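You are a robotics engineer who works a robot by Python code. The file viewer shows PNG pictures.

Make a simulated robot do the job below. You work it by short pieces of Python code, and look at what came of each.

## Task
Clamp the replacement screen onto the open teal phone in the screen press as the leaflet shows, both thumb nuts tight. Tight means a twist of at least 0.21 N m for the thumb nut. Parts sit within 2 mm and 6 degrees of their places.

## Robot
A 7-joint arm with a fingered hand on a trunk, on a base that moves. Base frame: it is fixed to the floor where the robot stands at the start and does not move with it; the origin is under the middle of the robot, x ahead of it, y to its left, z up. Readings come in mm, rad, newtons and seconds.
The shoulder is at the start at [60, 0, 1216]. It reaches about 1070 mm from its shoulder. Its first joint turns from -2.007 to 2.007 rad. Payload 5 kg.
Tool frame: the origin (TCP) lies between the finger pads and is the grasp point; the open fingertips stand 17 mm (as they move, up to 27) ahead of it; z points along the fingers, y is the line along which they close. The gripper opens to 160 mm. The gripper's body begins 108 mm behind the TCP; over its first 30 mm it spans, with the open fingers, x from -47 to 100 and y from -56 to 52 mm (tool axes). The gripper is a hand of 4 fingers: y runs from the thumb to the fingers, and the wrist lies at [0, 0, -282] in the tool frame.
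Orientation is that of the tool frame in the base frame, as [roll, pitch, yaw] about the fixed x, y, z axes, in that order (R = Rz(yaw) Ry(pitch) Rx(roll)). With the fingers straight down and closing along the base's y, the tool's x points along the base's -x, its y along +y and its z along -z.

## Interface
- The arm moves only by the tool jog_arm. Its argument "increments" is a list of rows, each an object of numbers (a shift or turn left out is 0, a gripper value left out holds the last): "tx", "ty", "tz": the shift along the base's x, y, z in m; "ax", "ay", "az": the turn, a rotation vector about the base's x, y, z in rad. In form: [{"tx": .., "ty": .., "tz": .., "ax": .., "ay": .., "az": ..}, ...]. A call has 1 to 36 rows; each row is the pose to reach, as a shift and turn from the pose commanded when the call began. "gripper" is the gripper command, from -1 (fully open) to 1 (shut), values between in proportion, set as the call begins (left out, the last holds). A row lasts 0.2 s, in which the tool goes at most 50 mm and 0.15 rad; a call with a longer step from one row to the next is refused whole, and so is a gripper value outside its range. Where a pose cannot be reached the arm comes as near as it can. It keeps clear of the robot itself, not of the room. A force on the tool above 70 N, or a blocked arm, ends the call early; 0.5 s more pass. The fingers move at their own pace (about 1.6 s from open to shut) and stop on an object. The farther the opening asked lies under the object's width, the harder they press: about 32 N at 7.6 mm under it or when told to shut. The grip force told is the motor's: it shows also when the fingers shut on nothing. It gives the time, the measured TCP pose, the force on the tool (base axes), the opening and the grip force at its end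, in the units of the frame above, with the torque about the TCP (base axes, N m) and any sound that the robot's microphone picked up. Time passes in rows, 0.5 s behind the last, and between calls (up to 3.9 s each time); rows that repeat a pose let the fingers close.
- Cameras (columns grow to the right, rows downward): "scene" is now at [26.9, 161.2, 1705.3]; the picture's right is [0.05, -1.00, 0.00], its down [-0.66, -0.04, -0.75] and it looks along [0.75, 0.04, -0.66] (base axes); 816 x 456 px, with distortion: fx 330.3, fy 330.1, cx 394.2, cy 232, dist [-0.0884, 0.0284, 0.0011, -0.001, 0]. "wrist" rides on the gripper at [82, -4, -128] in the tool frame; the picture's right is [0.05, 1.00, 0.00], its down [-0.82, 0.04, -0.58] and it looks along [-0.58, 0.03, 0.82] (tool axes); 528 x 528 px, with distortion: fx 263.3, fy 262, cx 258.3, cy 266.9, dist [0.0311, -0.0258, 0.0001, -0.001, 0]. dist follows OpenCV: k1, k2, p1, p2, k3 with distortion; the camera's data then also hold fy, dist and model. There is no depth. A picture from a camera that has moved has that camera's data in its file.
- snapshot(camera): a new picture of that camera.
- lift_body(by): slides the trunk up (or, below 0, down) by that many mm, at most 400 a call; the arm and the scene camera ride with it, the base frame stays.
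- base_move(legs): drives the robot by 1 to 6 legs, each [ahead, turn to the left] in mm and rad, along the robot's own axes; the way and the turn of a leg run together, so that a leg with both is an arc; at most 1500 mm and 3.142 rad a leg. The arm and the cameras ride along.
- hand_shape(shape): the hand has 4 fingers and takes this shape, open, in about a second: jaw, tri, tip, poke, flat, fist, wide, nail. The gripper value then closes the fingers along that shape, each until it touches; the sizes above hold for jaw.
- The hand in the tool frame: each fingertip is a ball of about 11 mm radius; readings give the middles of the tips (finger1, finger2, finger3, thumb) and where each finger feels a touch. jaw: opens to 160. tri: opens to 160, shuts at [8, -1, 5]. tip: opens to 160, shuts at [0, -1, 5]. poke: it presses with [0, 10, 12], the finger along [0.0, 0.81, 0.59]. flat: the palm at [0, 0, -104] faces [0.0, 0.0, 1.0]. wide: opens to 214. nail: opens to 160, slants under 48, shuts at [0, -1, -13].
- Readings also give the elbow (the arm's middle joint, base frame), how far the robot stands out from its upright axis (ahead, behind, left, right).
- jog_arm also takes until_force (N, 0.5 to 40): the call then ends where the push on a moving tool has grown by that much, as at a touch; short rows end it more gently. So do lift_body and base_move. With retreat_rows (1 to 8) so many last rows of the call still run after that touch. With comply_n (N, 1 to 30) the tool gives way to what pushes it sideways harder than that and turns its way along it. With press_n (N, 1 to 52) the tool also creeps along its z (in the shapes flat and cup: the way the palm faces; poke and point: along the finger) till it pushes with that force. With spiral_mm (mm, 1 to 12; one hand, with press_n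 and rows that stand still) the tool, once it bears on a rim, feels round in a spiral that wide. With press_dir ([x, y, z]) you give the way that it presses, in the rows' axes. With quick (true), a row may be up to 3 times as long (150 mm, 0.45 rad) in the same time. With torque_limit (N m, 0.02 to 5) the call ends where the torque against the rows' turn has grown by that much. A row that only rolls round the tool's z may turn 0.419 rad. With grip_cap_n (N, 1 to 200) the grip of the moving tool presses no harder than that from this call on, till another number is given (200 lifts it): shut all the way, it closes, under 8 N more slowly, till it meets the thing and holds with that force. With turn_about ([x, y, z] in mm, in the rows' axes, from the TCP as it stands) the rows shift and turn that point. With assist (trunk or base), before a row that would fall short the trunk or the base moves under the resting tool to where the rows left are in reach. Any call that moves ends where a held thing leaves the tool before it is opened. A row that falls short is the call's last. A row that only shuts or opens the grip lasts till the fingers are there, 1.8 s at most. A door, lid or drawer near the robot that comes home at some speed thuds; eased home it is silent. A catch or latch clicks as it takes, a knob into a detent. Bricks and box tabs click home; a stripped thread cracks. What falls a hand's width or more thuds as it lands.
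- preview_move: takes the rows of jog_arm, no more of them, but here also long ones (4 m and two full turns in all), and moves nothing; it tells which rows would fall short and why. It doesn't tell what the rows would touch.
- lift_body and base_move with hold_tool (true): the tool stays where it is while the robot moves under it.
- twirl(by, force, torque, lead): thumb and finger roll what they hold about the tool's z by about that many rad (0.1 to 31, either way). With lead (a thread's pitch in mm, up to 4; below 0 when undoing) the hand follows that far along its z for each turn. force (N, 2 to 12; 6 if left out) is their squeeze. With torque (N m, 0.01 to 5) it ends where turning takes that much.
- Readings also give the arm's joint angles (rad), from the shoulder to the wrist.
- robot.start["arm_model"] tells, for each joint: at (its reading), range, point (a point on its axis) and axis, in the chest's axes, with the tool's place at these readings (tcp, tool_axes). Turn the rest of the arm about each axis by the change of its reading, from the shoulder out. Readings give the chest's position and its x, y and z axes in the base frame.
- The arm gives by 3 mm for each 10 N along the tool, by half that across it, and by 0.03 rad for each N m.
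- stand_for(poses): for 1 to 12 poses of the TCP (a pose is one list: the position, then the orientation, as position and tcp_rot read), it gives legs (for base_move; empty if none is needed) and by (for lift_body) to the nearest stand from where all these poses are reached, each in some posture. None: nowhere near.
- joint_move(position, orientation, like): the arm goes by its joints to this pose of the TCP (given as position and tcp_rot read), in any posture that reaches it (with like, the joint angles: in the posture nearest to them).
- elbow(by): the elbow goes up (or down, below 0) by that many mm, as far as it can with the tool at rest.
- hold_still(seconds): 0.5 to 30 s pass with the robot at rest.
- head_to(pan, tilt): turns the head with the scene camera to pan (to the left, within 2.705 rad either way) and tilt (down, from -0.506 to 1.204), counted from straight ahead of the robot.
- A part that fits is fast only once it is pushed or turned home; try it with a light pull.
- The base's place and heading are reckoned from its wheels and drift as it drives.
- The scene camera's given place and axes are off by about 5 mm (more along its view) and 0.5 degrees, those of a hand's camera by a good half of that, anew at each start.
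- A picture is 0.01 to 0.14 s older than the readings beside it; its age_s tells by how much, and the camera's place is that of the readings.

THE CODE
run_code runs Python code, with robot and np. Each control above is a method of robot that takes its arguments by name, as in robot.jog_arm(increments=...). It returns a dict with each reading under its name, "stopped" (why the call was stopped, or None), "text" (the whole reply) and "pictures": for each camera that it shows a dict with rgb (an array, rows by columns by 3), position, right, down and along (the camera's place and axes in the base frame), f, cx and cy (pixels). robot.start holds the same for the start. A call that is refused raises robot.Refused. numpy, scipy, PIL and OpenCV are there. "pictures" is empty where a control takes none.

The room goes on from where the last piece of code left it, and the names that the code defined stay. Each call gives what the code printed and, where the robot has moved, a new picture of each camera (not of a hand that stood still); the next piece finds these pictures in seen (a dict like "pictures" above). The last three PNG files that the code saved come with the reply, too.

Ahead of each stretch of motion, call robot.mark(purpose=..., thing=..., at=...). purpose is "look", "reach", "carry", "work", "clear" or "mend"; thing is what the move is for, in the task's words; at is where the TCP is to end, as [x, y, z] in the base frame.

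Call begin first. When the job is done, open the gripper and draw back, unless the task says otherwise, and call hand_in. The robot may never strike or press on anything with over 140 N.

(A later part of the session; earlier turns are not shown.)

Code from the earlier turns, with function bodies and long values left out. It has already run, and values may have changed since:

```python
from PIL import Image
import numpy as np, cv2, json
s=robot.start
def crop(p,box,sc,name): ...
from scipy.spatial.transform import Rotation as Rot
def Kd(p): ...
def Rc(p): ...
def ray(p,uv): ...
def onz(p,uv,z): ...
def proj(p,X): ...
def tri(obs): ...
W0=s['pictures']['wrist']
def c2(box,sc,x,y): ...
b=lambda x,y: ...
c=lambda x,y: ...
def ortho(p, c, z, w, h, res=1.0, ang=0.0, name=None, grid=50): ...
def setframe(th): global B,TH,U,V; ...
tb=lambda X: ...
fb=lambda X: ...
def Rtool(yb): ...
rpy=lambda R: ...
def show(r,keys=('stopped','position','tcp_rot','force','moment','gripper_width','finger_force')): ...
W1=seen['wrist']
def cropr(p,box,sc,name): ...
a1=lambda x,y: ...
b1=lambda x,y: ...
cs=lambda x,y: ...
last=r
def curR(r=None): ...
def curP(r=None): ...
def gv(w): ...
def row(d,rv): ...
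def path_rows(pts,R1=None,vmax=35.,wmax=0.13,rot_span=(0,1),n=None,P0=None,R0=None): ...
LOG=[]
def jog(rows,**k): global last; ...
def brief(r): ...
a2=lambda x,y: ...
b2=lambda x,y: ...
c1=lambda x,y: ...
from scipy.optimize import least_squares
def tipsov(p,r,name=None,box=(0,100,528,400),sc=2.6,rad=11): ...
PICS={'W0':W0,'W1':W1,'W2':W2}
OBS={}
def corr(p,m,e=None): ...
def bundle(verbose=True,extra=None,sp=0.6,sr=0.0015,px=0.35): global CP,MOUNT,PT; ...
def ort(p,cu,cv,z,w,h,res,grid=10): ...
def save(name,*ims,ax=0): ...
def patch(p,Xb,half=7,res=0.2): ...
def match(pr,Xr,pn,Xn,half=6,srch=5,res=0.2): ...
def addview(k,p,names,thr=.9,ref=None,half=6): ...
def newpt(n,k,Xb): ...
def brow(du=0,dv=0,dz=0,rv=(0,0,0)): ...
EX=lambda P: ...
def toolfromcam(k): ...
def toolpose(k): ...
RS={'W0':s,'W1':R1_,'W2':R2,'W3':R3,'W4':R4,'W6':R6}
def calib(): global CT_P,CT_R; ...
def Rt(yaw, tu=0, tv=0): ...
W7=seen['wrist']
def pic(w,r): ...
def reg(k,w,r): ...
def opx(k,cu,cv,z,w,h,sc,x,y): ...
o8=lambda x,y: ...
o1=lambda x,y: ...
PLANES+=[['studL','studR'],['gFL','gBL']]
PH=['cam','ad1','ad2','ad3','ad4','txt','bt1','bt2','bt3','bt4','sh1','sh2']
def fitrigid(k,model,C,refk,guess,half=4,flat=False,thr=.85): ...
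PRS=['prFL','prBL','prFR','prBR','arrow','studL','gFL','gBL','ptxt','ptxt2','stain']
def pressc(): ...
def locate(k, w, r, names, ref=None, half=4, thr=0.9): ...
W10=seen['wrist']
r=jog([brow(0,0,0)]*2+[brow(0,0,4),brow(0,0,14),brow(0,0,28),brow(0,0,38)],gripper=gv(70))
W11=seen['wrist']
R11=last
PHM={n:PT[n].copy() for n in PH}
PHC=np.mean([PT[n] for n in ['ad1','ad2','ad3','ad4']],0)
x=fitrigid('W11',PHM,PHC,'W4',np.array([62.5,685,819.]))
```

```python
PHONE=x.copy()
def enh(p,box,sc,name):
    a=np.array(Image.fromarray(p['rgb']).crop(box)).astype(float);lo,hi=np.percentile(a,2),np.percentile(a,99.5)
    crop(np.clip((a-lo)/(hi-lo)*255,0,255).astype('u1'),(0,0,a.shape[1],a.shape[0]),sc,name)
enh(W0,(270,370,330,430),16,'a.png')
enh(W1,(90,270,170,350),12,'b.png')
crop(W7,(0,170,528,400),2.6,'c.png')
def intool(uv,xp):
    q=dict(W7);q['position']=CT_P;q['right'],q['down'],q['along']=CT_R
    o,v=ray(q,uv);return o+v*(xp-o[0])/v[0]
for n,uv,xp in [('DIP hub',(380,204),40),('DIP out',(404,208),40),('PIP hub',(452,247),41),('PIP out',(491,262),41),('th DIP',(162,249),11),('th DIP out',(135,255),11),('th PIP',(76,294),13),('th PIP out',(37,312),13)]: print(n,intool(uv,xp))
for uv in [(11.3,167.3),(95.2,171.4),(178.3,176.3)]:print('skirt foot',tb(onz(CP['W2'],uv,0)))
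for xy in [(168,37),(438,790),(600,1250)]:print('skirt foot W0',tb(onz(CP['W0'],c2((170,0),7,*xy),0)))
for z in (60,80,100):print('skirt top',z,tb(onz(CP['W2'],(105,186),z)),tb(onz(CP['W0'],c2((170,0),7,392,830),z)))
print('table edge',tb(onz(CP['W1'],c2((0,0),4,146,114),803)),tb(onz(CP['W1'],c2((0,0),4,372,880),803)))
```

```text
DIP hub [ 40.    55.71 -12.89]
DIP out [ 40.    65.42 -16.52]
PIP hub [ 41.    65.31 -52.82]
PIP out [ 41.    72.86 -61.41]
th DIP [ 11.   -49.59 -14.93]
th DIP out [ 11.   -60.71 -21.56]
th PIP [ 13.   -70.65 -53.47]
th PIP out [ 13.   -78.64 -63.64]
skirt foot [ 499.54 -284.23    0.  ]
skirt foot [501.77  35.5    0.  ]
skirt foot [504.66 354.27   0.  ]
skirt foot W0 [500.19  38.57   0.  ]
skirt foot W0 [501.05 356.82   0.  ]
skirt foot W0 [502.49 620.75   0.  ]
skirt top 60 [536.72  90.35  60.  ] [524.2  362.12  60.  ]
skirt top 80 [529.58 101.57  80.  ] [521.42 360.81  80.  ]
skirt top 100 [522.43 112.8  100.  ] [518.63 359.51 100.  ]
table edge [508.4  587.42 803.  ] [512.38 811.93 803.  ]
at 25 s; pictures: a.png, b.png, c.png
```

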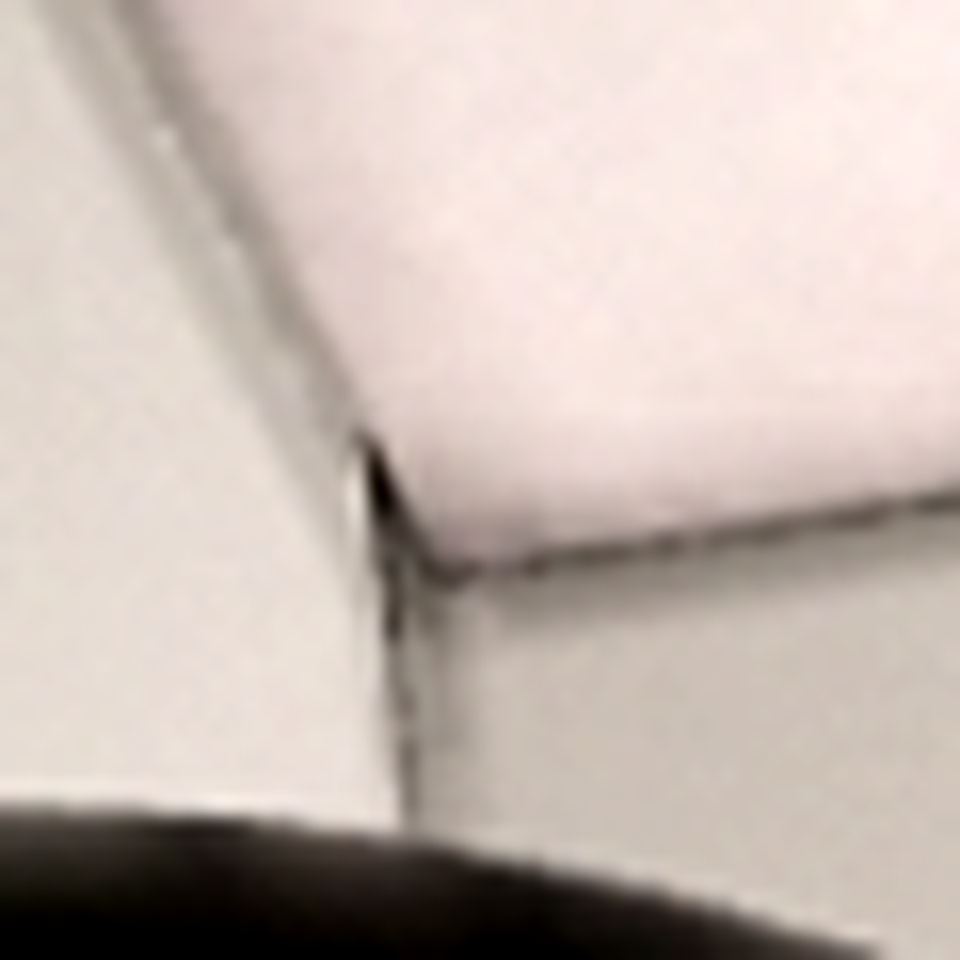

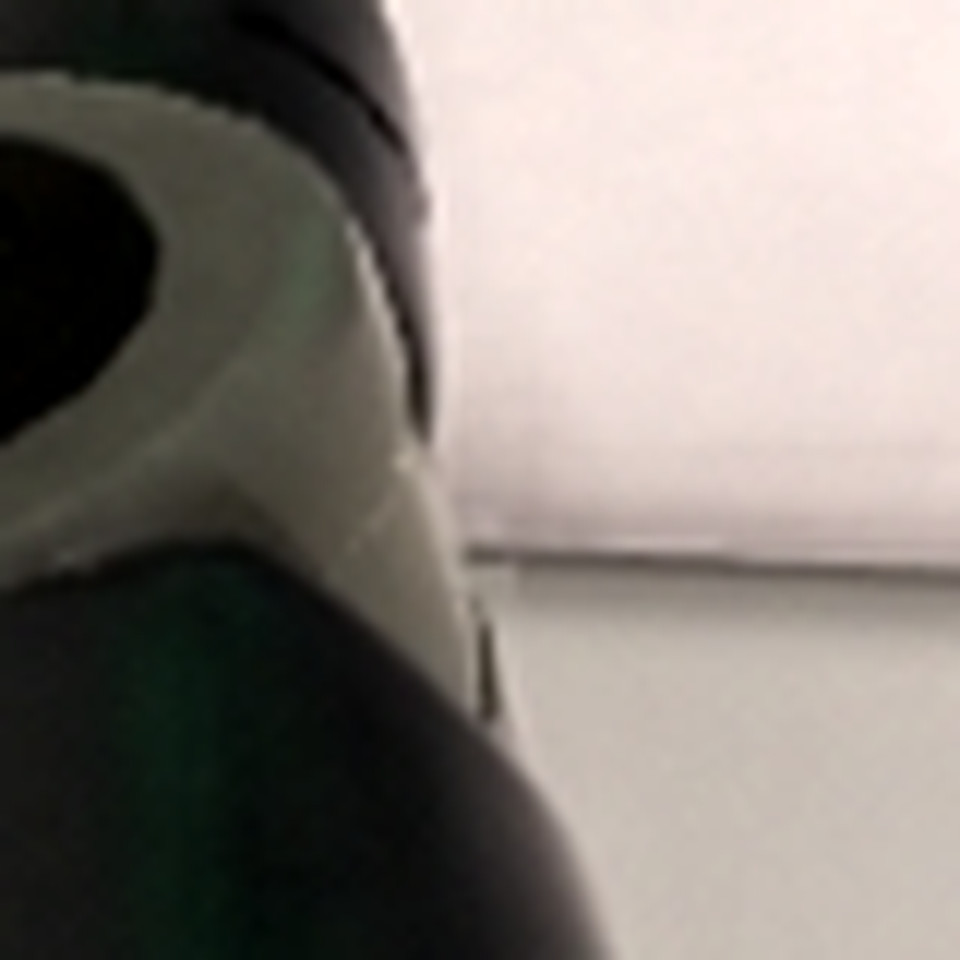

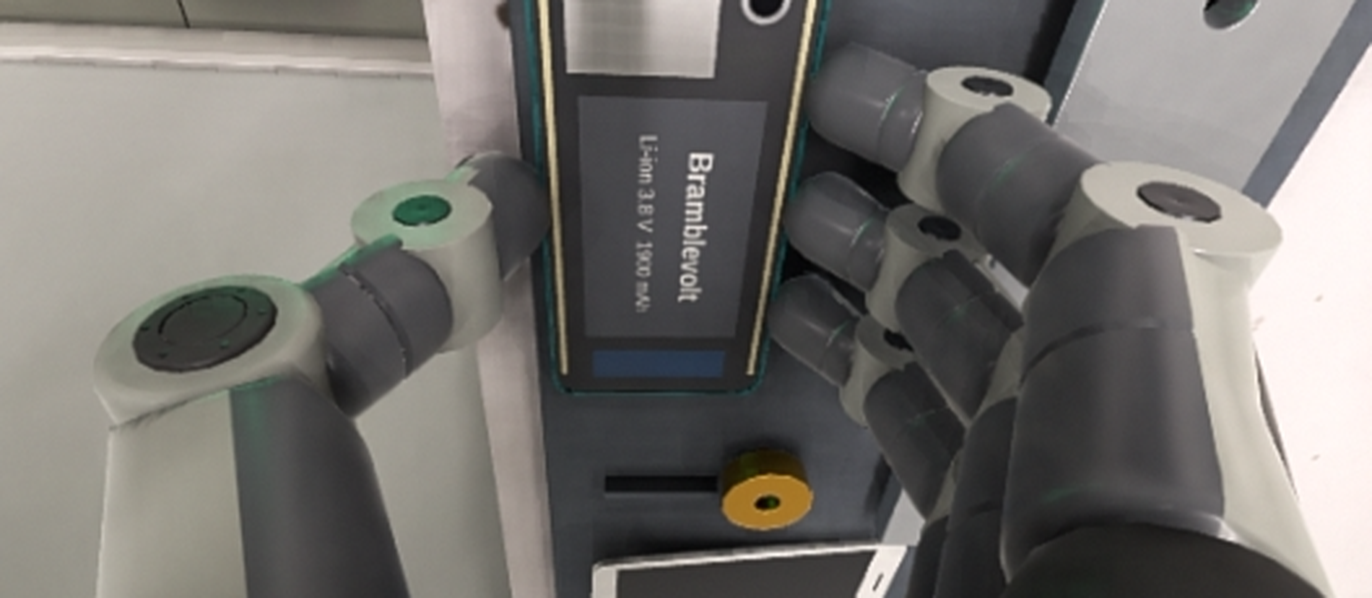

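```python
AM=s['arm_model']
def fk(r,q=None):
    q=np.array(r['joint angles'] if q is None else q);T=np.eye(4);pts=[];axs=[]
    for i in range(7):
        p=np.array(AM['point'][i]);a=np.array(AM['axis'][i]);a=a/np.linalg.norm(a)
        pts.append(T[:3,:3]@p+T[:3,3]);axs.append(T[:3,:3]@a)
        Rm=Rot.from_rotvec(a*(q[i]-AM['at'][i])).as_matrix();Ti=np.eye(4);Ti[:3,:3]=Rm;Ti[:3,3]=p-Rm@p;T=T@Ti
    C=np.array(r['chest axes']).T;o=np.array(r['chest position'])
    return tb(np.array(pts)@C.T+o),tb(np.array(axs)@C.T),tb(C@(T[:3,:3]@AM['tcp']+T[:3,3])+o)
for r in LOG:
    pts,axs,t=fk(r);h=r['robot x, y, heading'];ah=np.array([np.cos(h[2]),np.sin(h[2]),0])
    print(r['gripper_width'],r['stands out'],'beyond TCP %.1f'%(r['stands out'][0]-(curP(r)-[h[0],h[1],0])@ah),'beyond wrist %.1f'%(r['stands out'][0]-(fb(pts[5])-[h[0],h[1],0])@ah),'j5',axs[4],'j6',axs[5],t-tb(r['position']))
for xy in [(375,450),(395,620),(408,820)]:
    o,v=ray(CP['W0'],c2((270,370),16,*xy));o=tb(o);v=tb(v);print([o+v*(vv-o[1])/v[1] for vv in (1030,1050)])
print('table back',tb(onz(CP['W0'],c2((270,370),16,440,575),803)),tb(onz(CP['W1'],c2((90,270),12,700,563),803)))
save('a.png',ort(CP['W11'],300,680,813,260,160,1/5))
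save('b.png',ort(CP['W1'],420,700,815,200,200,1/6))
```

```text
84.6 [532.0, 302.0, 345.0, 345.0] beyond TCP 86.3 beyond wrist 88.5 j5 [ 0.39  0.33 -0.86] j6 [-0.45  0.74 -0.5 ] [ 0.27 -1.26 -0.62]
77.1 [523.0, 302.0, 345.0, 345.0] beyond TCP 85.3 beyond wrist 84.5 j5 [ 0.3   0.19 -0.93] j6 [-0.39  0.77 -0.5 ] [0.79 0.04 0.13]
77.5 [525.0, 302.0, 345.0, 345.0] beyond TCP 85.8 beyond wrist 86.1 j5 [ 0.27  0.17 -0.95] j6 [-0.38  0.78 -0.5 ] [ 1.55 -0.41 -1.2 ]
44.4 [517.0, 302.0, 345.0, 345.0] beyond TCP 77.0 beyond wrist 77.1 j5 [ 0.28  0.18 -0.94] j6 [-0.39  0.77 -0.5 ] [-0.05 -1.41 -0.29]
45.0 [514.0, 302.0, 345.0, 345.0] beyond TCP 77.6 beyond wrist 77.0 j5 [ 0.29  0.18 -0.94] j6 [-0.39  0.77 -0.5 ] [ 0.29 -0.38 -0.71]
78.4 [519.0, 302.0, 345.0, 345.0] beyond TCP 84.6 beyond wrist 85.4 j5 [ 0.28  0.17 -0.94] j6 [-0.38  0.77 -0.5 ] [-0.24 -1.76  0.36]
77.5 [516.0, 302.0, 345.0, 345.0] beyond TCP 83.1 beyond wrist 94.0 j5 [ 0.23  0.16 -0.96] j6 [-0.36  0.81 -0.47] [ 0.11 -0.19 -0.49]
55.4 [512.0, 302.0, 345.0, 345.0] beyond TCP 78.8 beyond wrist 89.8 j5 [ 0.22  0.16 -0.96] j6 [-0.36  0.81 -0.47] [-0.67 -0.2  -0.7 ]
55.5 [556.0, 302.0, 345.0, 345.0] beyond TCP 79.5 beyond wrist 90.9 j5 [ 0.16  0.27 -0.95] j6 [-0.67  0.57 -0.48] [-0.79 -0.23 -1.09]
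55.5 [555.0, 302.0, 345.0, 345.0] beyond TCP 79.3 beyond wrist 91.2 j5 [ 0.13  0.21 -0.97] j6 [-0.66  0.58 -0.48] [ 1.01 -1.4  -0.94]
55.5 [555.0, 302.0, 345.0, 345.0] beyond TCP 79.2 beyond wrist 90.1 j5 [ 0.13  0.21 -0.97] j6 [-0.66  0.58 -0.48] [0.71 0.08 1.  ]
69.2 [558.0, 302.0, 345.0, 345.0] beyond TCP 81.2 beyond wrist 94.4 j5 [ 0.16  0.29 -0.94] j6 [-0.67  0.57 -0.48] [ 0.05 -1.34 -1.14]
[array([ 526.25, 1030.  ,  773.97]), array([ 530.49, 1050.  ,  763.17])]
[array([ 525.94, 1030.  ,  803.92]), array([ 530.18, 1050.  ,  793.92])]
[array([ 527.38, 1030.  ,  836.5 ]), array([ 531.66, 1050.  ,  827.38])]
table back [ 515.01 1019.49  803.  ] [ 467.36 1020.15  803.  ]
at 25 s; pictures: a.png, b.png
```

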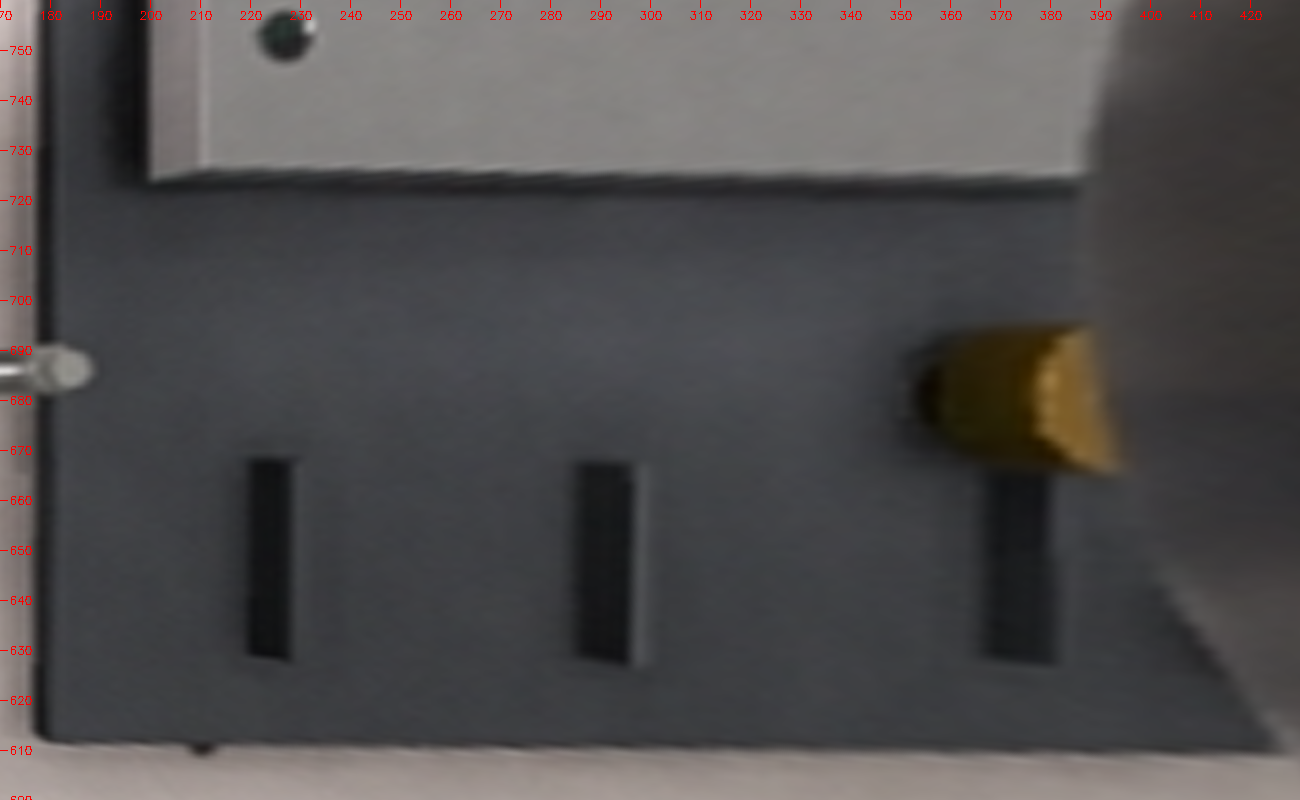

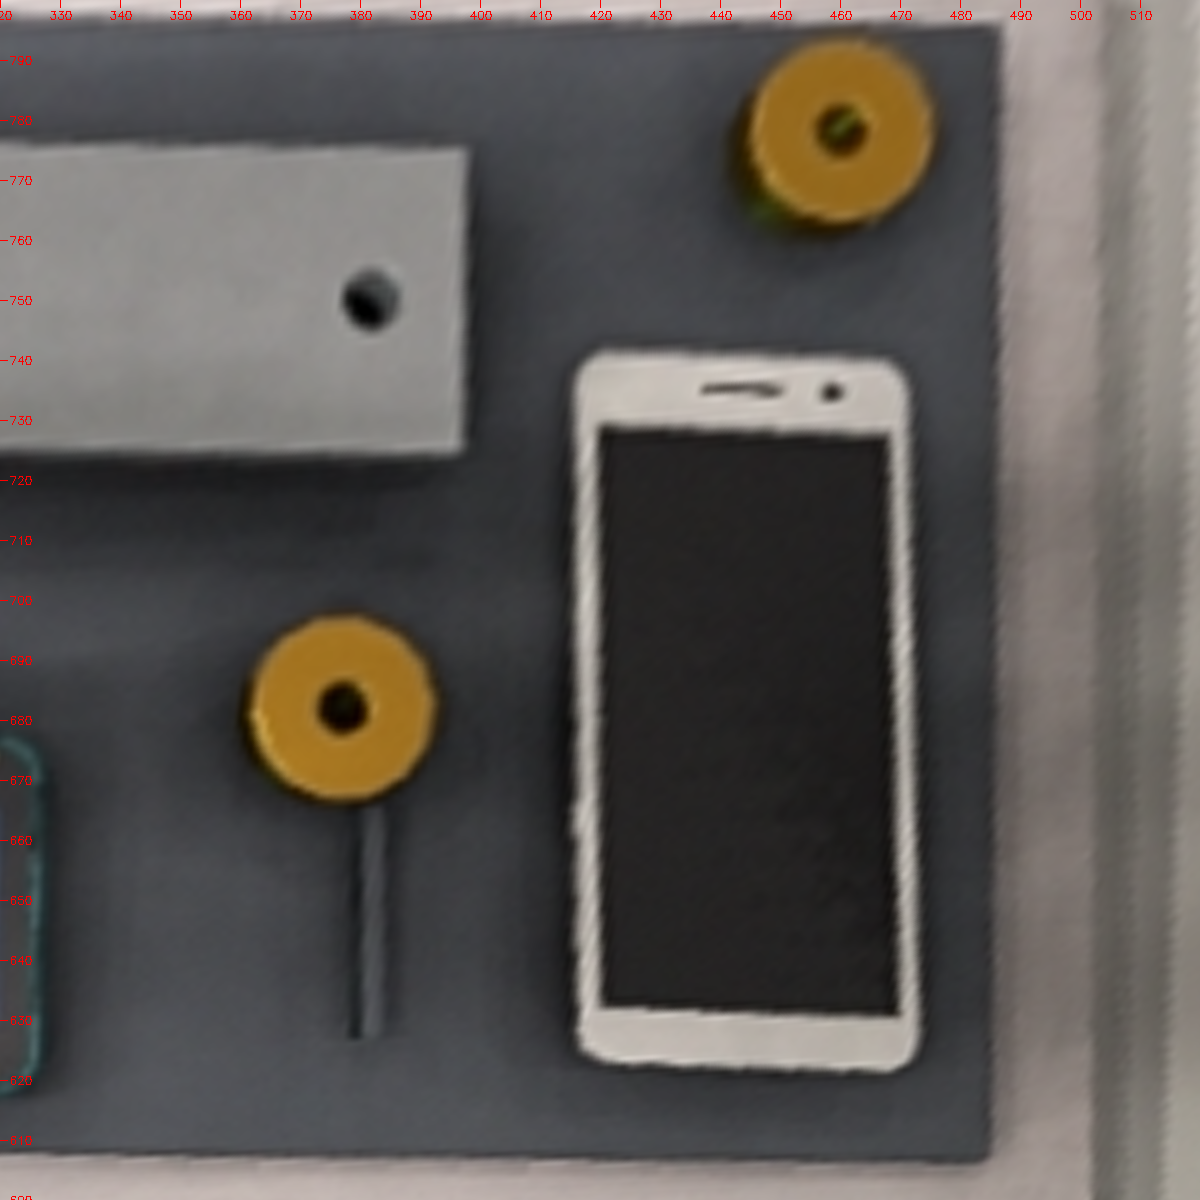

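```python
robot.mark(purpose='reach',thing='replacement screen',at=[float(x) for x in fb([441,654,824])])
rows=path_rows([[110,684,915],[370,660,915],[417,654,875]],Rt(-0.6,2.2,0),vmax=38,rot_span=(0.1,0.9))
print(len(rows),robot.preview_move(increments=rows)['text'])
r=jog(rows,gripper=gv(63));print(r['stands out'],tb(r['elbow']))
```

```text
20 every row is in reach
fingertips at the last pose, as now bent (base frame): [[808.0, -167.0, 870.0], [780.0, -178.0, 870.0], [752.0, -189.0, 870.0], [746.0, -93.0, 868.0]]
t 29.9 stop None | pos [416.05 653.57 872.9 ] yaw -0.34 tilt(u,v) 1.87 -0.18 | F [ 0.55 -0.77  0.7 ] M [ 0.02  0.02 -0.02] | w 62.8 f 0.2
    {'fingertips': [[29.9, 42.1, 6.5], [-0.1, 41.9, 6.1], [-30.3, 42.3, 6.5], [0.2, -44.5, 4.1]], 'joint angles': [0.201, 0.925, -0.737, 1.84, 0.674, 0.836, -0.072], "joints allow a turn about the tool's z of": [3.665, -4.189]}
[548.0, 302.0, 345.0, 464.0] [ 126.04  586.85 1425.4 ]
at 30 s; pictures: scene, wrist
```

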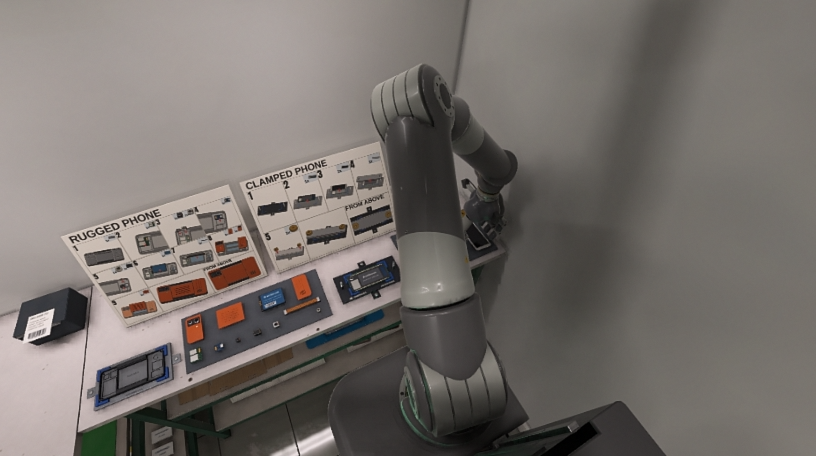

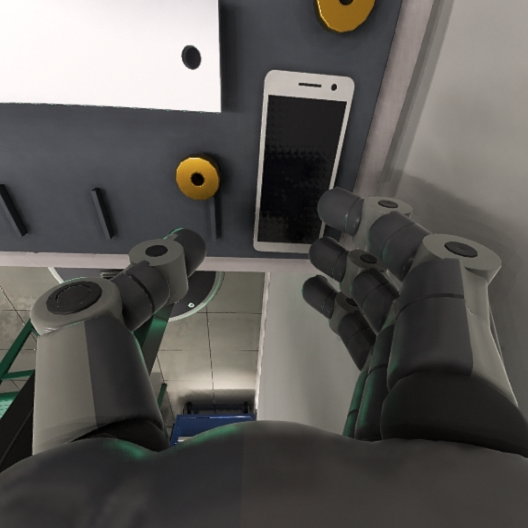

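```python
W12=seen['wrist'];R12=last;reg('W12',W12,R12)
crop(seen['scene'],(430,100,550,270),6,'a.png')
def fkT(q):
    T=np.eye(4)
    for i in range(7):
        p=np.array(AM['point'][i]);a=np.array(AM['axis'][i]);a=a/np.linalg.norm(a)
        Rm=Rot.from_rotvec(a*(q[i]-AM['at'][i])).as_matrix();Ti=np.eye(4);Ti[:3,:3]=Rm;Ti[:3,3]=p-Rm@p;T=T@Ti
    return T[:3,:3]@AM['tcp']+T[:3,3],T[:3,:3]@np.array(AM['tool_axes']).T
def ik(r,Pb,R,q0,fix=None):
    C=np.array(r['chest axes']).T;o=np.array(r['chest position']);P=C.T@(fb(Pb)-o);R=C.T@R
    def f(q):
        p,Rq=fkT(q);e=[p-P,300*Rot.from_matrix(Rq@R.T).as_rotvec(),.5*(q-q0)]
        if fix:e.append([300*(q[fix[0]]-fix[1])])
        return np.concatenate(e)
    o_=least_squares(f,q0);return o_.x,np.abs(o_.fun[:6]).max()
pts,axs,t=fk(R12);print(pts,axs)
q=np.array(R12['joint angles'])
for j1 in np.arange(0.0,1.5,0.1):
    q,e=ik(R12,[441,654,824],Rt(-.6,2.2,0),q,(0,j1));pts,axs,t=fk(R12,q);print('%.1f'%j1,q,'e %.1f'%e,'elbow',pts[3],'j5',axs[4],'j6',axs[5])
addview('W12',PICS['W12'],['nutA','nutB','holeR','plFR','d_nl','d_fl','d_fr','rod'],thr=.88,half=5,ref='W1')
save('b.png',ort(CP['W12'],420,700,815,200,200,1/6))
```

```text
[[  39.16  269.58 1116.1 ]
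 [  39.17  269.59 1216.1 ]
 [  56.85  360.59 1285.89]
 [ 127.59  585.07 1425.51]
 [ 226.42  629.45 1350.33]
 [ 407.58  653.34 1155.12]
 [ 409.91  653.19 1085.16]] [[-0.   -0.   -1.  ]
 [-0.98  0.19  0.  ]
 [ 0.15  0.78  0.6 ]
 [-0.65  0.54 -0.54]
 [ 0.68  0.09 -0.73]
 [ 0.09  0.86 -0.5 ]
 [ 0.03 -0.   -1.  ]]
0.0 [ 0.    1.38 -1.14  1.75  1.1   1.28 -0.45] e 0.0 elbow [  71.72  653.05 1271.7 ] j5 [ 0.9  -0.1  -0.43] j6 [ 0.41  0.77 -0.48]
0.1 [ 0.1   1.22 -0.96  1.75  0.98  1.05 -0.33] e 0.0 elbow [ 105.07  635.7  1329.31] j5 [ 0.8  -0.05 -0.59] j6 [ 0.31  0.82 -0.49]
0.2 [ 0.2   1.1  -0.8   1.75  0.86  0.89 -0.21] e 0.0 elbow [ 134.99  615.62 1365.36] j5 [ 0.72  0.01 -0.69] j6 [ 0.21  0.84 -0.49]
0.3 [ 0.3   1.03 -0.66  1.75  0.73  0.78 -0.09] e 0.0 elbow [ 161.9   595.22 1389.6 ] j5 [ 0.65  0.06 -0.76] j6 [ 0.1   0.86 -0.5 ]
0.4 [ 0.4   0.97 -0.52  1.75  0.58  0.69  0.05] e 0.0 elbow [ 186.37  575.13 1406.31] j5 [ 0.58  0.12 -0.81] j6 [-0.01  0.87 -0.5 ]
0.5 [ 0.5   0.93 -0.39  1.75  0.41  0.62  0.2 ] e 0.0 elbow [ 208.97  555.43 1417.76] j5 [ 0.51  0.17 -0.84] j6 [-0.14  0.85 -0.51]
0.6 [ 0.6   0.9  -0.26  1.75  0.22  0.58  0.36] e 0.0 elbow [ 230.14  536.04 1425.24] j5 [ 0.46  0.23 -0.86] j6 [-0.28  0.81 -0.51]
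0.7 [ 0.7   0.89 -0.13  1.75  0.02  0.56  0.53] e 0.0 elbow [ 250.3   516.75 1429.5 ] j5 [ 0.4   0.28 -0.87] j6 [-0.41  0.75 -0.52]
0.8 [ 0.8   0.88 -0.    1.75 -0.19  0.55  0.69] e 0.0 elbow [ 269.77  497.36 1430.93] j5 [ 0.35  0.34 -0.88] j6 [-0.53  0.67 -0.52]
0.9 [ 0.9   0.89  0.12  1.75 -0.41  0.57  0.85] e 0.0 elbow [ 288.85  477.59 1429.66] j5 [ 0.29  0.39 -0.87] j6 [-0.63  0.58 -0.52]
1.0 [ 1.    0.9   0.25  1.75 -0.61  0.6   1.  ] e 0.0 elbow [ 307.78  457.15 1425.57] j5 [ 0.24  0.45 -0.86] j6 [-0.7   0.48 -0.53]
1.1 [ 1.1   0.93  0.38  1.75 -0.82  0.65  1.12] e 0.0 elbow [ 326.8   435.71 1418.29] j5 [ 0.19  0.51 -0.84] j6 [-0.76  0.39 -0.53]
1.2 [ 1.2   0.97  0.51  1.75 -1.01  0.72  1.22] e 0.0 elbow [ 346.08  412.87 1407.1 ] j5 [ 0.13  0.57 -0.81] j6 [-0.79  0.31 -0.53]
1.3 [ 1.3   1.02  0.65  1.75 -1.2   0.81  1.29] e 0.0 elbow [ 365.73  388.18 1390.74] j5 [ 0.08  0.64 -0.76] j6 [-0.81  0.25 -0.53]
1.4 [ 1.4   1.1   0.79  1.75 -1.39  0.93  1.34] e 0.0 elbow [ 385.65  361.09 1367.03] j5 [ 0.02  0.72 -0.7 ] j6 [-0.82  0.21 -0.53]
W12 [('nutA', 0.97, [0.0, -0.1]), ('holeR', 0.91, [0.3, 0.0]), ('plFR', 0.99, [-0.3, 0.1]), ('d_nl', 0.97, [-0.0, 0.6]), ('d_fl', 0.99, [0.5, -0.3]), ('d_fr', 1.0, [-0.7, -0.7]), ('rod', 'x', 0.66)]
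at 30 s; pictures: a.png, b.png
```

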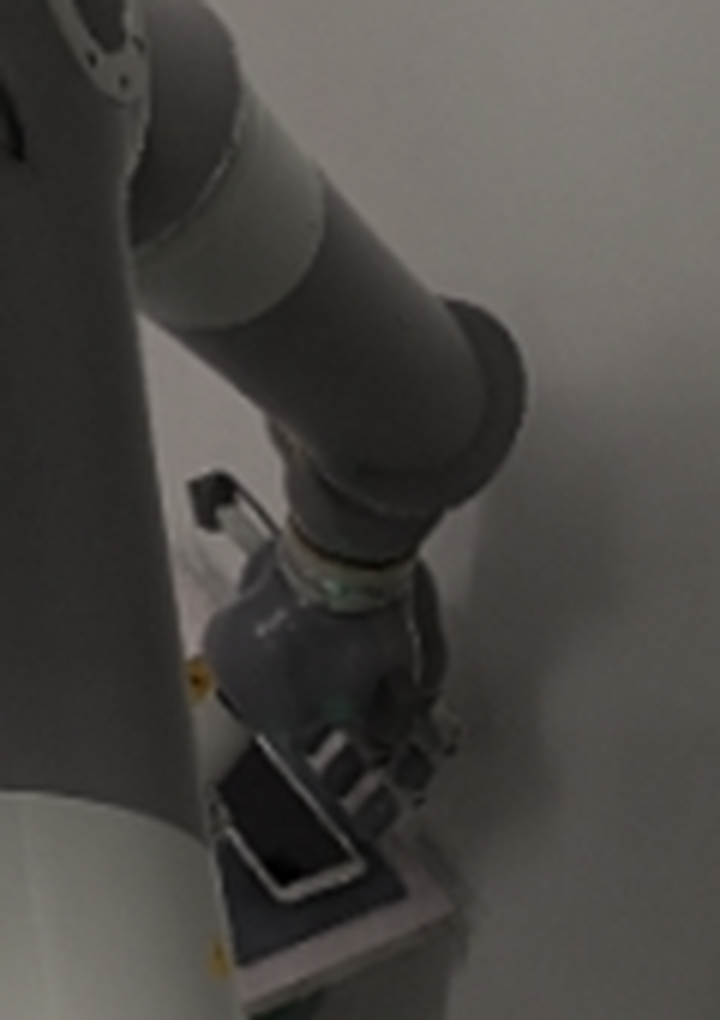

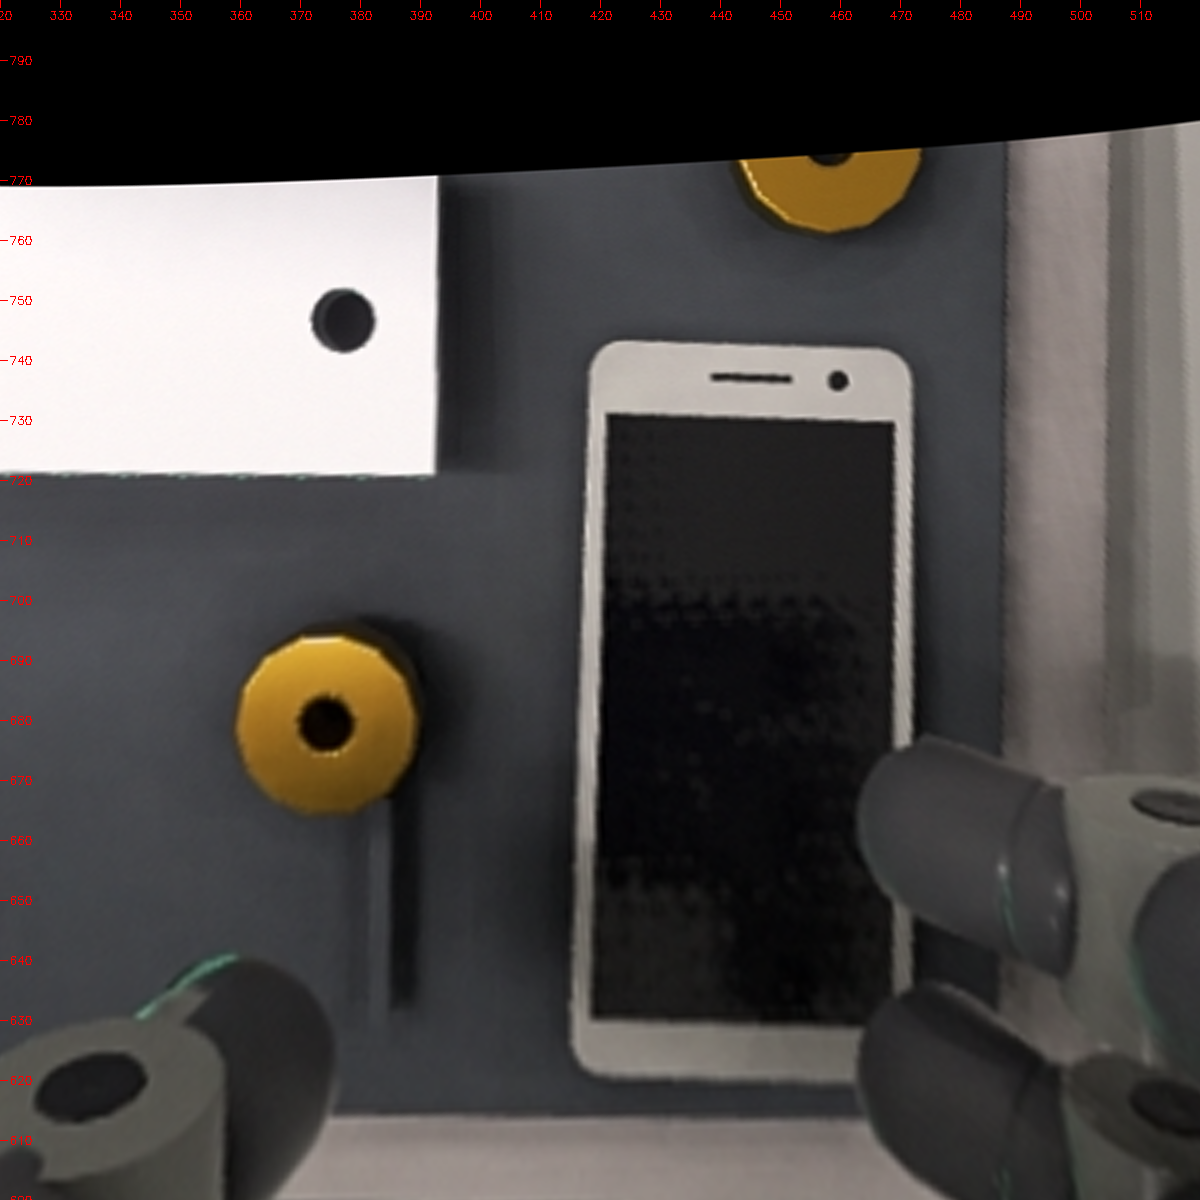

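```python
o12=lambda x,y:opx('W12',420,700,815,200,200,6,x,y);o1b=lambda x,y:opx('W1',420,700,815,200,200,6,x,y)
OBS['ear']={'W12':o12(751,378.5),'W1':o1b(742,389.5)};OBS['scam']={'W12':o12(838,380.5),'W1':o1b(832,392)}
PLANES=[p for p in PLANES if p not in (['d_nr','d_nl'],['d_fr','d_fl'])]
bundle(False,sp=.6,sr=.0015,px=.3,extra=EX);calib()
for n in ['d_nl','d_nr','d_fl','d_fr','ear','scam','nutA','nutB','rod','holeR','holeL']:print(n,PT[n])
print(toolpose('W12')[0])
D=np.array([PT[n] for n in ['d_nl','d_nr','d_fl','d_fr']]);SC=D.mean(0)
ev=(D[2]+D[3]-D[0]-D[1]);Ld=np.linalg.norm(ev)/2;ev/=np.linalg.norm(ev);eu=(D[1]+D[3]-D[0]-D[2]);Wd=np.linalg.norm(eu)/2;eu-=ev*(eu@ev);eu/=np.linalg.norm(eu)
print('display',SC,Ld,Wd,eu,ev)
def ortp(p,C,e1,e2,w,h,res):
    W=int(w/res);H=int(h/res);uu,vv=np.meshgrid((np.arange(W)-W/2)*res,(H/2-np.arange(H))*res)
    X=fb(C+uu[...,None]*e1+vv[...,None]*e2).reshape(-1,3);m=proj(p,X).reshape(H,W,2).astype('f4')
    return cv2.remap(np.ascontiguousarray(p['rgb']),m[...,0],m[...,1],cv2.INTER_CUBIC)
im=ortp(CP['W12'],SC,eu,ev,80,140,1/8);im1=ortp(CP['W1'],SC,eu,ev,80,140,1/8);save('a.png',im,im1,ax=1)
def edges(prof,res):
    g=np.gradient(cv2.GaussianBlur(prof.astype('f4')[None],(0,0),2)[0]);i=np.where((np.abs(g)>0.3*np.abs(g).max())&(np.abs(g)>=np.roll(np.abs(g),1))&(np.abs(g)>np.roll(np.abs(g),-1)))[0]
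    return [(round((k-len(prof)/2)*res,2),int(np.sign(g[k]))) for k in i]
for I in (im,im1):
    G=I.mean(2);print('across far',edges(G[200:400].mean(0),1/8),'near',edges(G[800:900].mean(0),1/8),'along',edges(G[::-1,150:240].mean(1),1/8))
```

```text
cost 59.65724431262761 299 mount [ 1.01  0.5  -6.1 ] [0.18 0.17 0.01] +- [0.53 0.66 0.85] [0.06 0.1  0.1 ]
d_nl [418.5  631.72 818.81]
d_nr [466.88 630.04 819.22]
d_fl [422.3  730.99 809.04]
d_fr [470.32 729.33 809.83]
ear [446.52 736.96 808.74]
scam [461.58 736.6  808.78]
nutA [375.24 680.73 820.82]
nutB [456.87 775.43 820.8 ]
rod [381.87 627.27 812.58]
holeR [378.97 746.35 824.69]
holeL [210.81 748.2  824.72]
[416.24 653.75 873.61]
display [444.5  680.52 814.23] 99.80382030892508 48.23553396170314 [ 1.   -0.04  0.01] [ 0.04  0.99 -0.1 ]
across far [(np.float64(-28.0), 1), (np.float64(-24.88), -1), (np.float64(24.75), 1), (np.float64(27.62), -1)] near [(np.float64(-27.75), 1), (np.float64(-24.62), -1), (np.float64(24.88), 1), (np.float64(28.0), -1)] along [(np.float64(-64.62), -1), (np.float64(-58.38), 1), (np.float64(-49.75), -1), (np.float64(49.88), 1), (np.float64(62.5), -1)]
across far [(np.float64(-28.0), 1), (np.float64(-24.5), -1), (np.float64(24.88), 1), (np.float64(27.62), -1)] near [(np.float64(-28.0), 1), (np.float64(-24.5), -1), (np.float64(24.88), 1), (np.float64(27.62), -1)] along [(np.float64(-58.88), 1), (np.float64(-49.88), -1), (np.float64(49.62), 1), (np.float64(62.5), -1)]
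at 30 s; pictures: a.png
```

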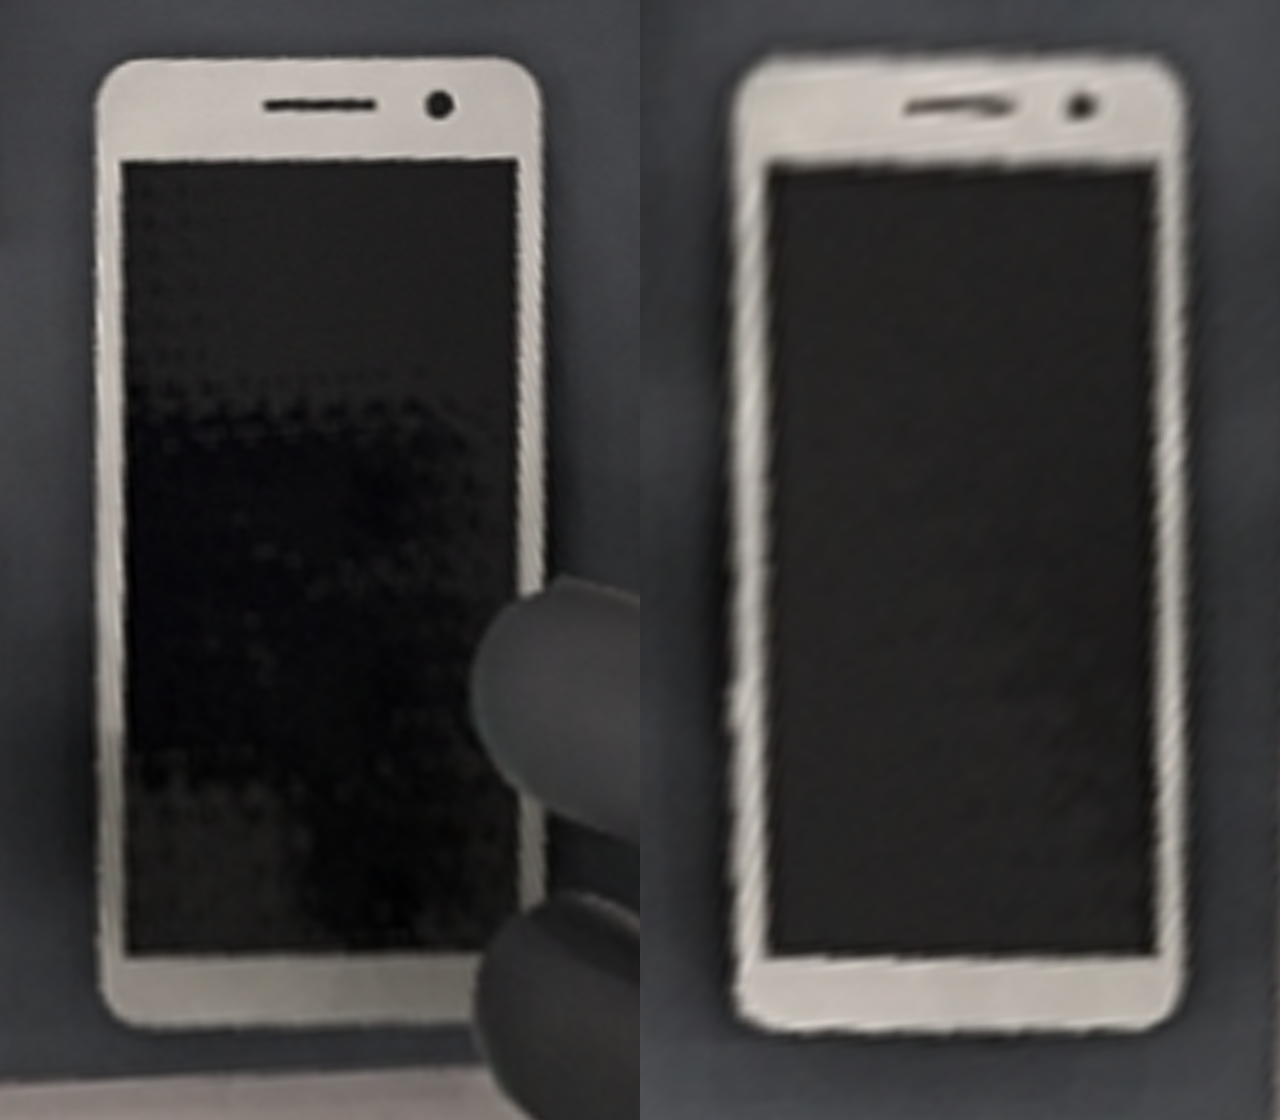

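```python
SCR=dict(SC=SC.copy(),eu=eu.copy(),ev=ev.copy())
rows=[brow(3,0.1,-4),brow(6,0.2,-8),brow(9,0.3,-12),brow(12,0.4,-16),brow(14.5,0.5,-20),brow(16.5,0.6,-23)]
rows+=[brow(u,0.7,-23-(u-16.5)*.6,(0,np.radians(-.3),np.radians(-.3))) for u in np.arange(17.7,24.6,1.1)]
r=jog(rows,until_force=2.5);print(r['stands out'])
```

```text
t 32.7 stop stopped in row 12: the force on the tool changed by as much as was asked; the commanded pose now lies on the row's line, as far along as the tool got | pos [437.87 655.07 849.5 ] yaw -0.84 tilt(u,v) 2.43 -0.38 | F [-1.02  0.42  0.1 ] M [-0.   -0.06  0.04] | w 62.9 f 0.0
    {'fingertips': [[29.9, 42.1, 6.5], [-0.1, 41.9, 6.1], [-30.3, 42.3, 6.5], [0.2, -44.5, 4.1]], 'touch': [[31.0, 78.6, -53.8], None, None, None], 'joint angles': [0.253, 0.991, -0.71, 1.777, 0.698, 0.822, -0.077], "joints allow a turn about the tool's z of": [3.665, -4.189], 'stopped in row 12': "the force on the tool changed by as much as was asked; the commanded pose now lies on the row's line, as far along as the tool got"}
[549.0, 302.0, 345.0, 484.0]
at 33 s; pictures: scene, wrist
```

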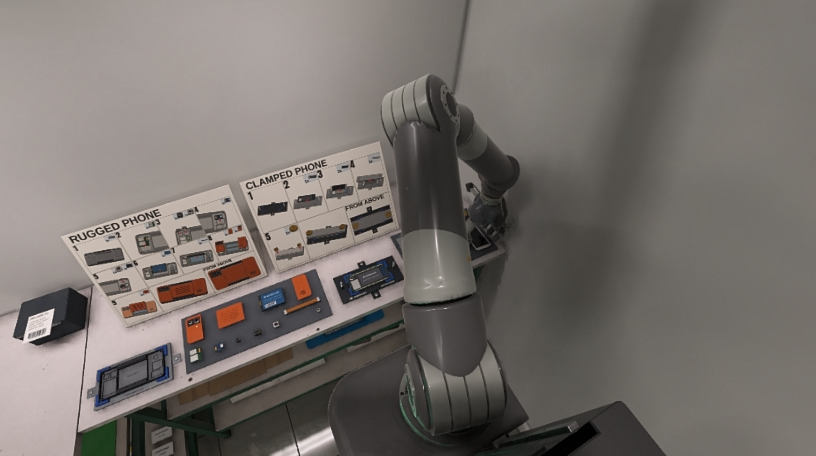

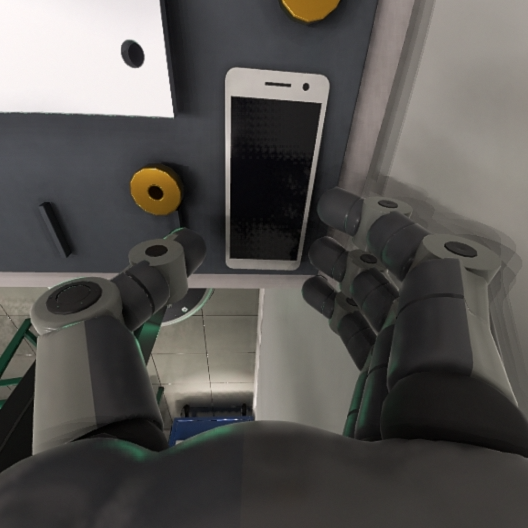

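```python
W13=seen['wrist'];R13=last;reg('W13',W13,R13)
addview('W13',PICS['W13'],['nutA','holeR','plFR','d_nl','d_nr','d_fl','d_fr','ear','scam'],thr=.9,half=4,ref='W12')
bundle(False,sp=.6,sr=.0015,px=.3,extra=EX);calib()
P,R=toolpose('W13');print(P,tb(R.T),tb(fb(P)+R@[31,78.6,-53.8]))
for t in R13['fingertips']:print(tb(fb(P)+R@t))
for n in ['d_nl','d_nr','d_fl','d_fr','nutA','rod']:print(n,PT[n])
save('a.png',ort(CP['W13'],420,670,813,150,120,1/8))
tipsov(CP['W13'],R13,'b.png',(120,140,400,340),4.5)
```

```text
W13 [('nutA', 0.99, [0.4, 0.5]), ('holeR', 0.93, [0.6, 0.7]), ('plFR', 1.0, [0.4, 0.6]), ('d_nl', 0.99, [0.5, 0.7]), ('d_nr', 'x', 0.89), ('d_fl', 1.0, [0.6, 0.4]), ('d_fr', 0.99, [0.7, 0.4]), ('ear', 0.99, [-0.5, 0.6]), ('scam', 0.99, [0.6, 0.6])]
cost 67.01435653082041 315 mount [ 0.99  0.62 -6.07] [0.19 0.16 0.03] +- [0.51 0.63 0.84] [0.06 0.09 0.1 ]
[437.21 654.61 849.4 ] [[ 0.02  1.   -0.01]
 [ 1.   -0.01  0.04]
 [ 0.04 -0.01 -1.  ]] [513.95 684.81 906.25]
[480.   683.83 844.48]
[479.32 653.84 845.06]
[479.28 623.63 844.88]
[392.93 655.44 843.43]
d_nl [418.71 631.8  818.79]
d_nr [467.1  630.11 819.23]
d_fl [422.51 731.06 809.01]
d_fr [470.62 729.39 809.78]
nutA [375.38 680.78 820.85]
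rod [382.06 627.34 812.58]
at 33 s; pictures: a.png, b.png
```

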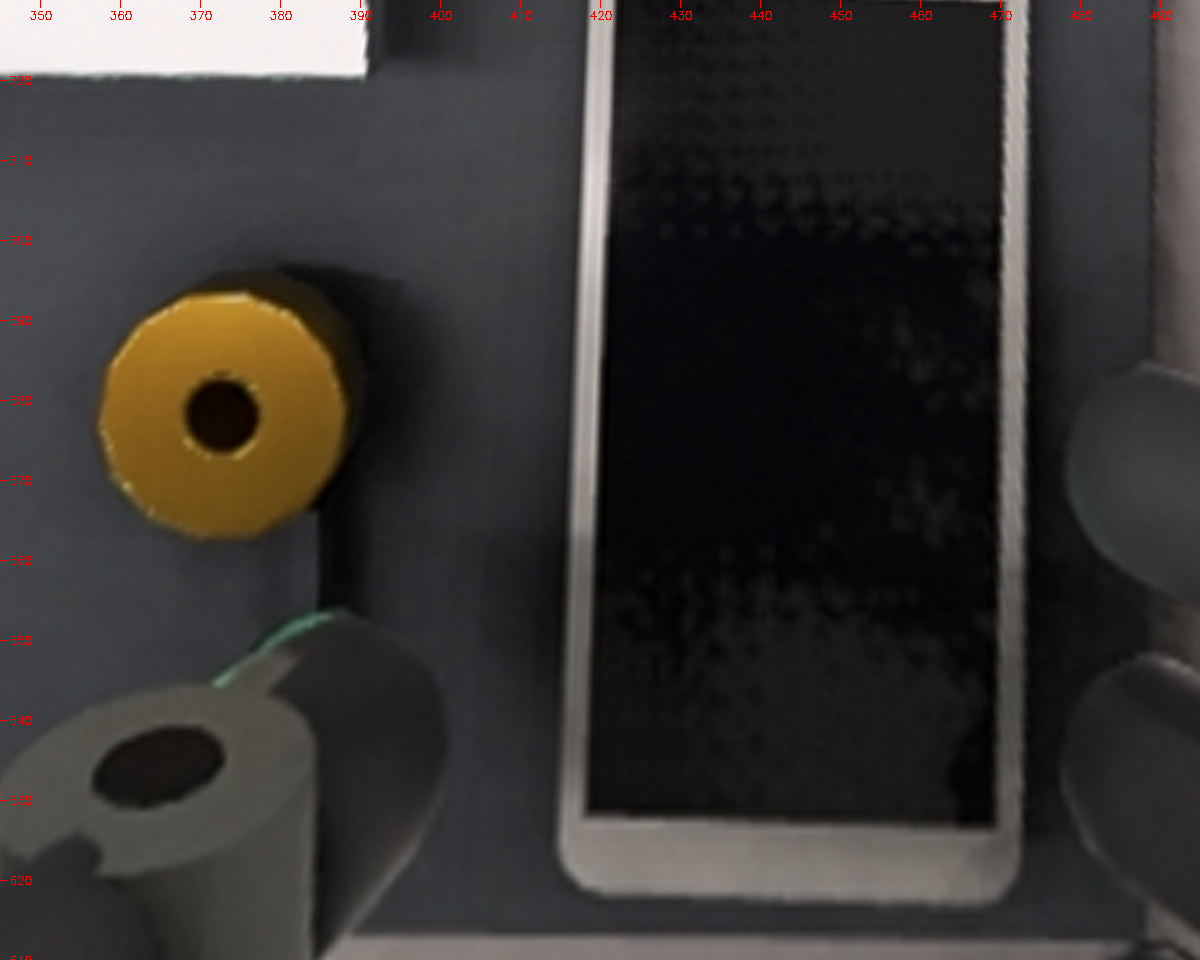

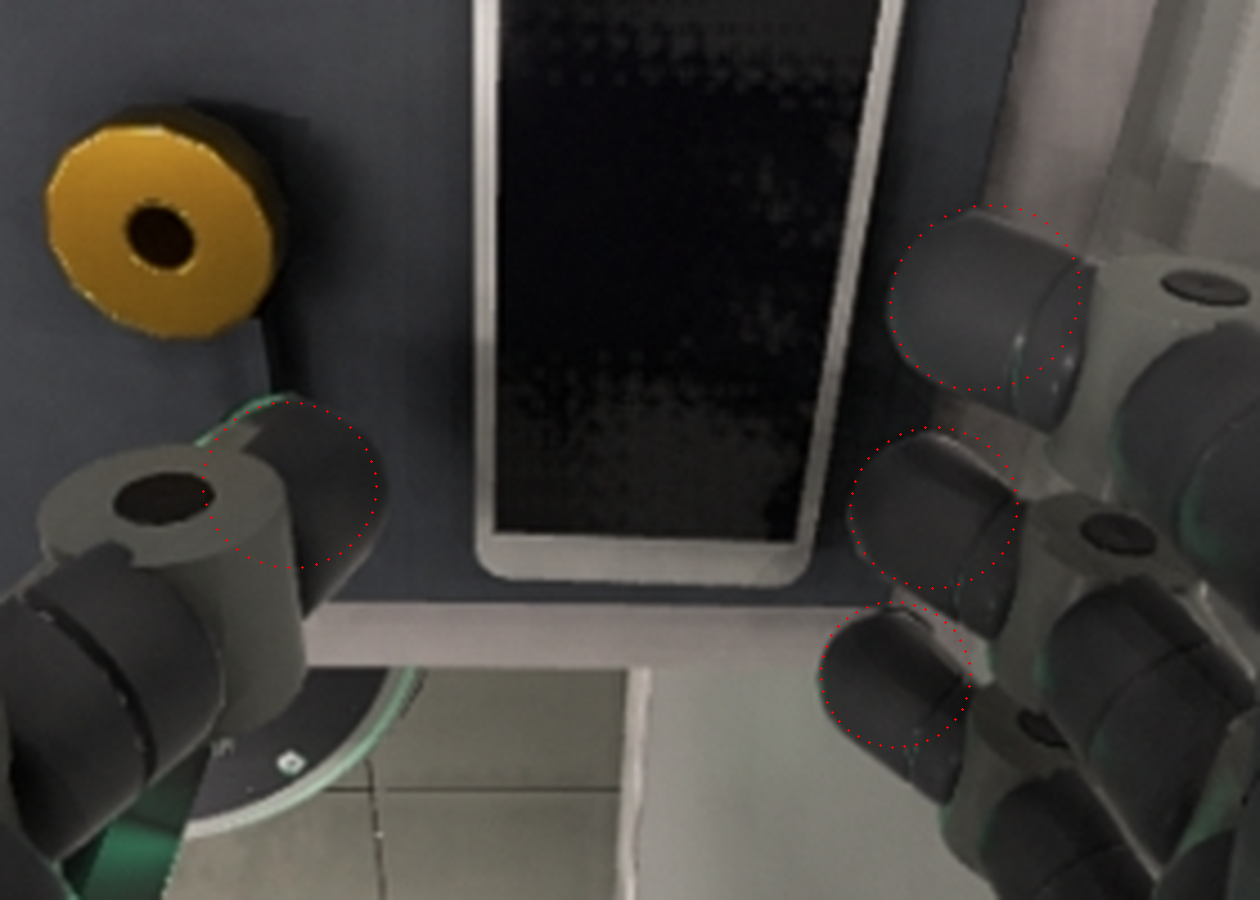

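```python
def gam(im,g=2.2,hi=110): return (np.clip(im/hi,0,1)*255).astype('u1')
ims=[gam(ort(CP[k],420,625,806,130,50,1/9)) for k in ('W0','W1','W2')]
save('a.png',*ims)
ims=[gam(ort(CP[k],430,650,809,130,120,1/5)) for k in ('W4','W6')]
save('b.png',*ims,ax=1)
for k in ('W12',):
    save('c.png',gam(ort(CP[k],310,650,813,200,70,1/6.5),hi=150),gam(ort(CP['W13'],310,650,813,200,70,1/6.5),hi=150))
```

```text
at 33 s; pictures: a.png, b.png, c.png
```

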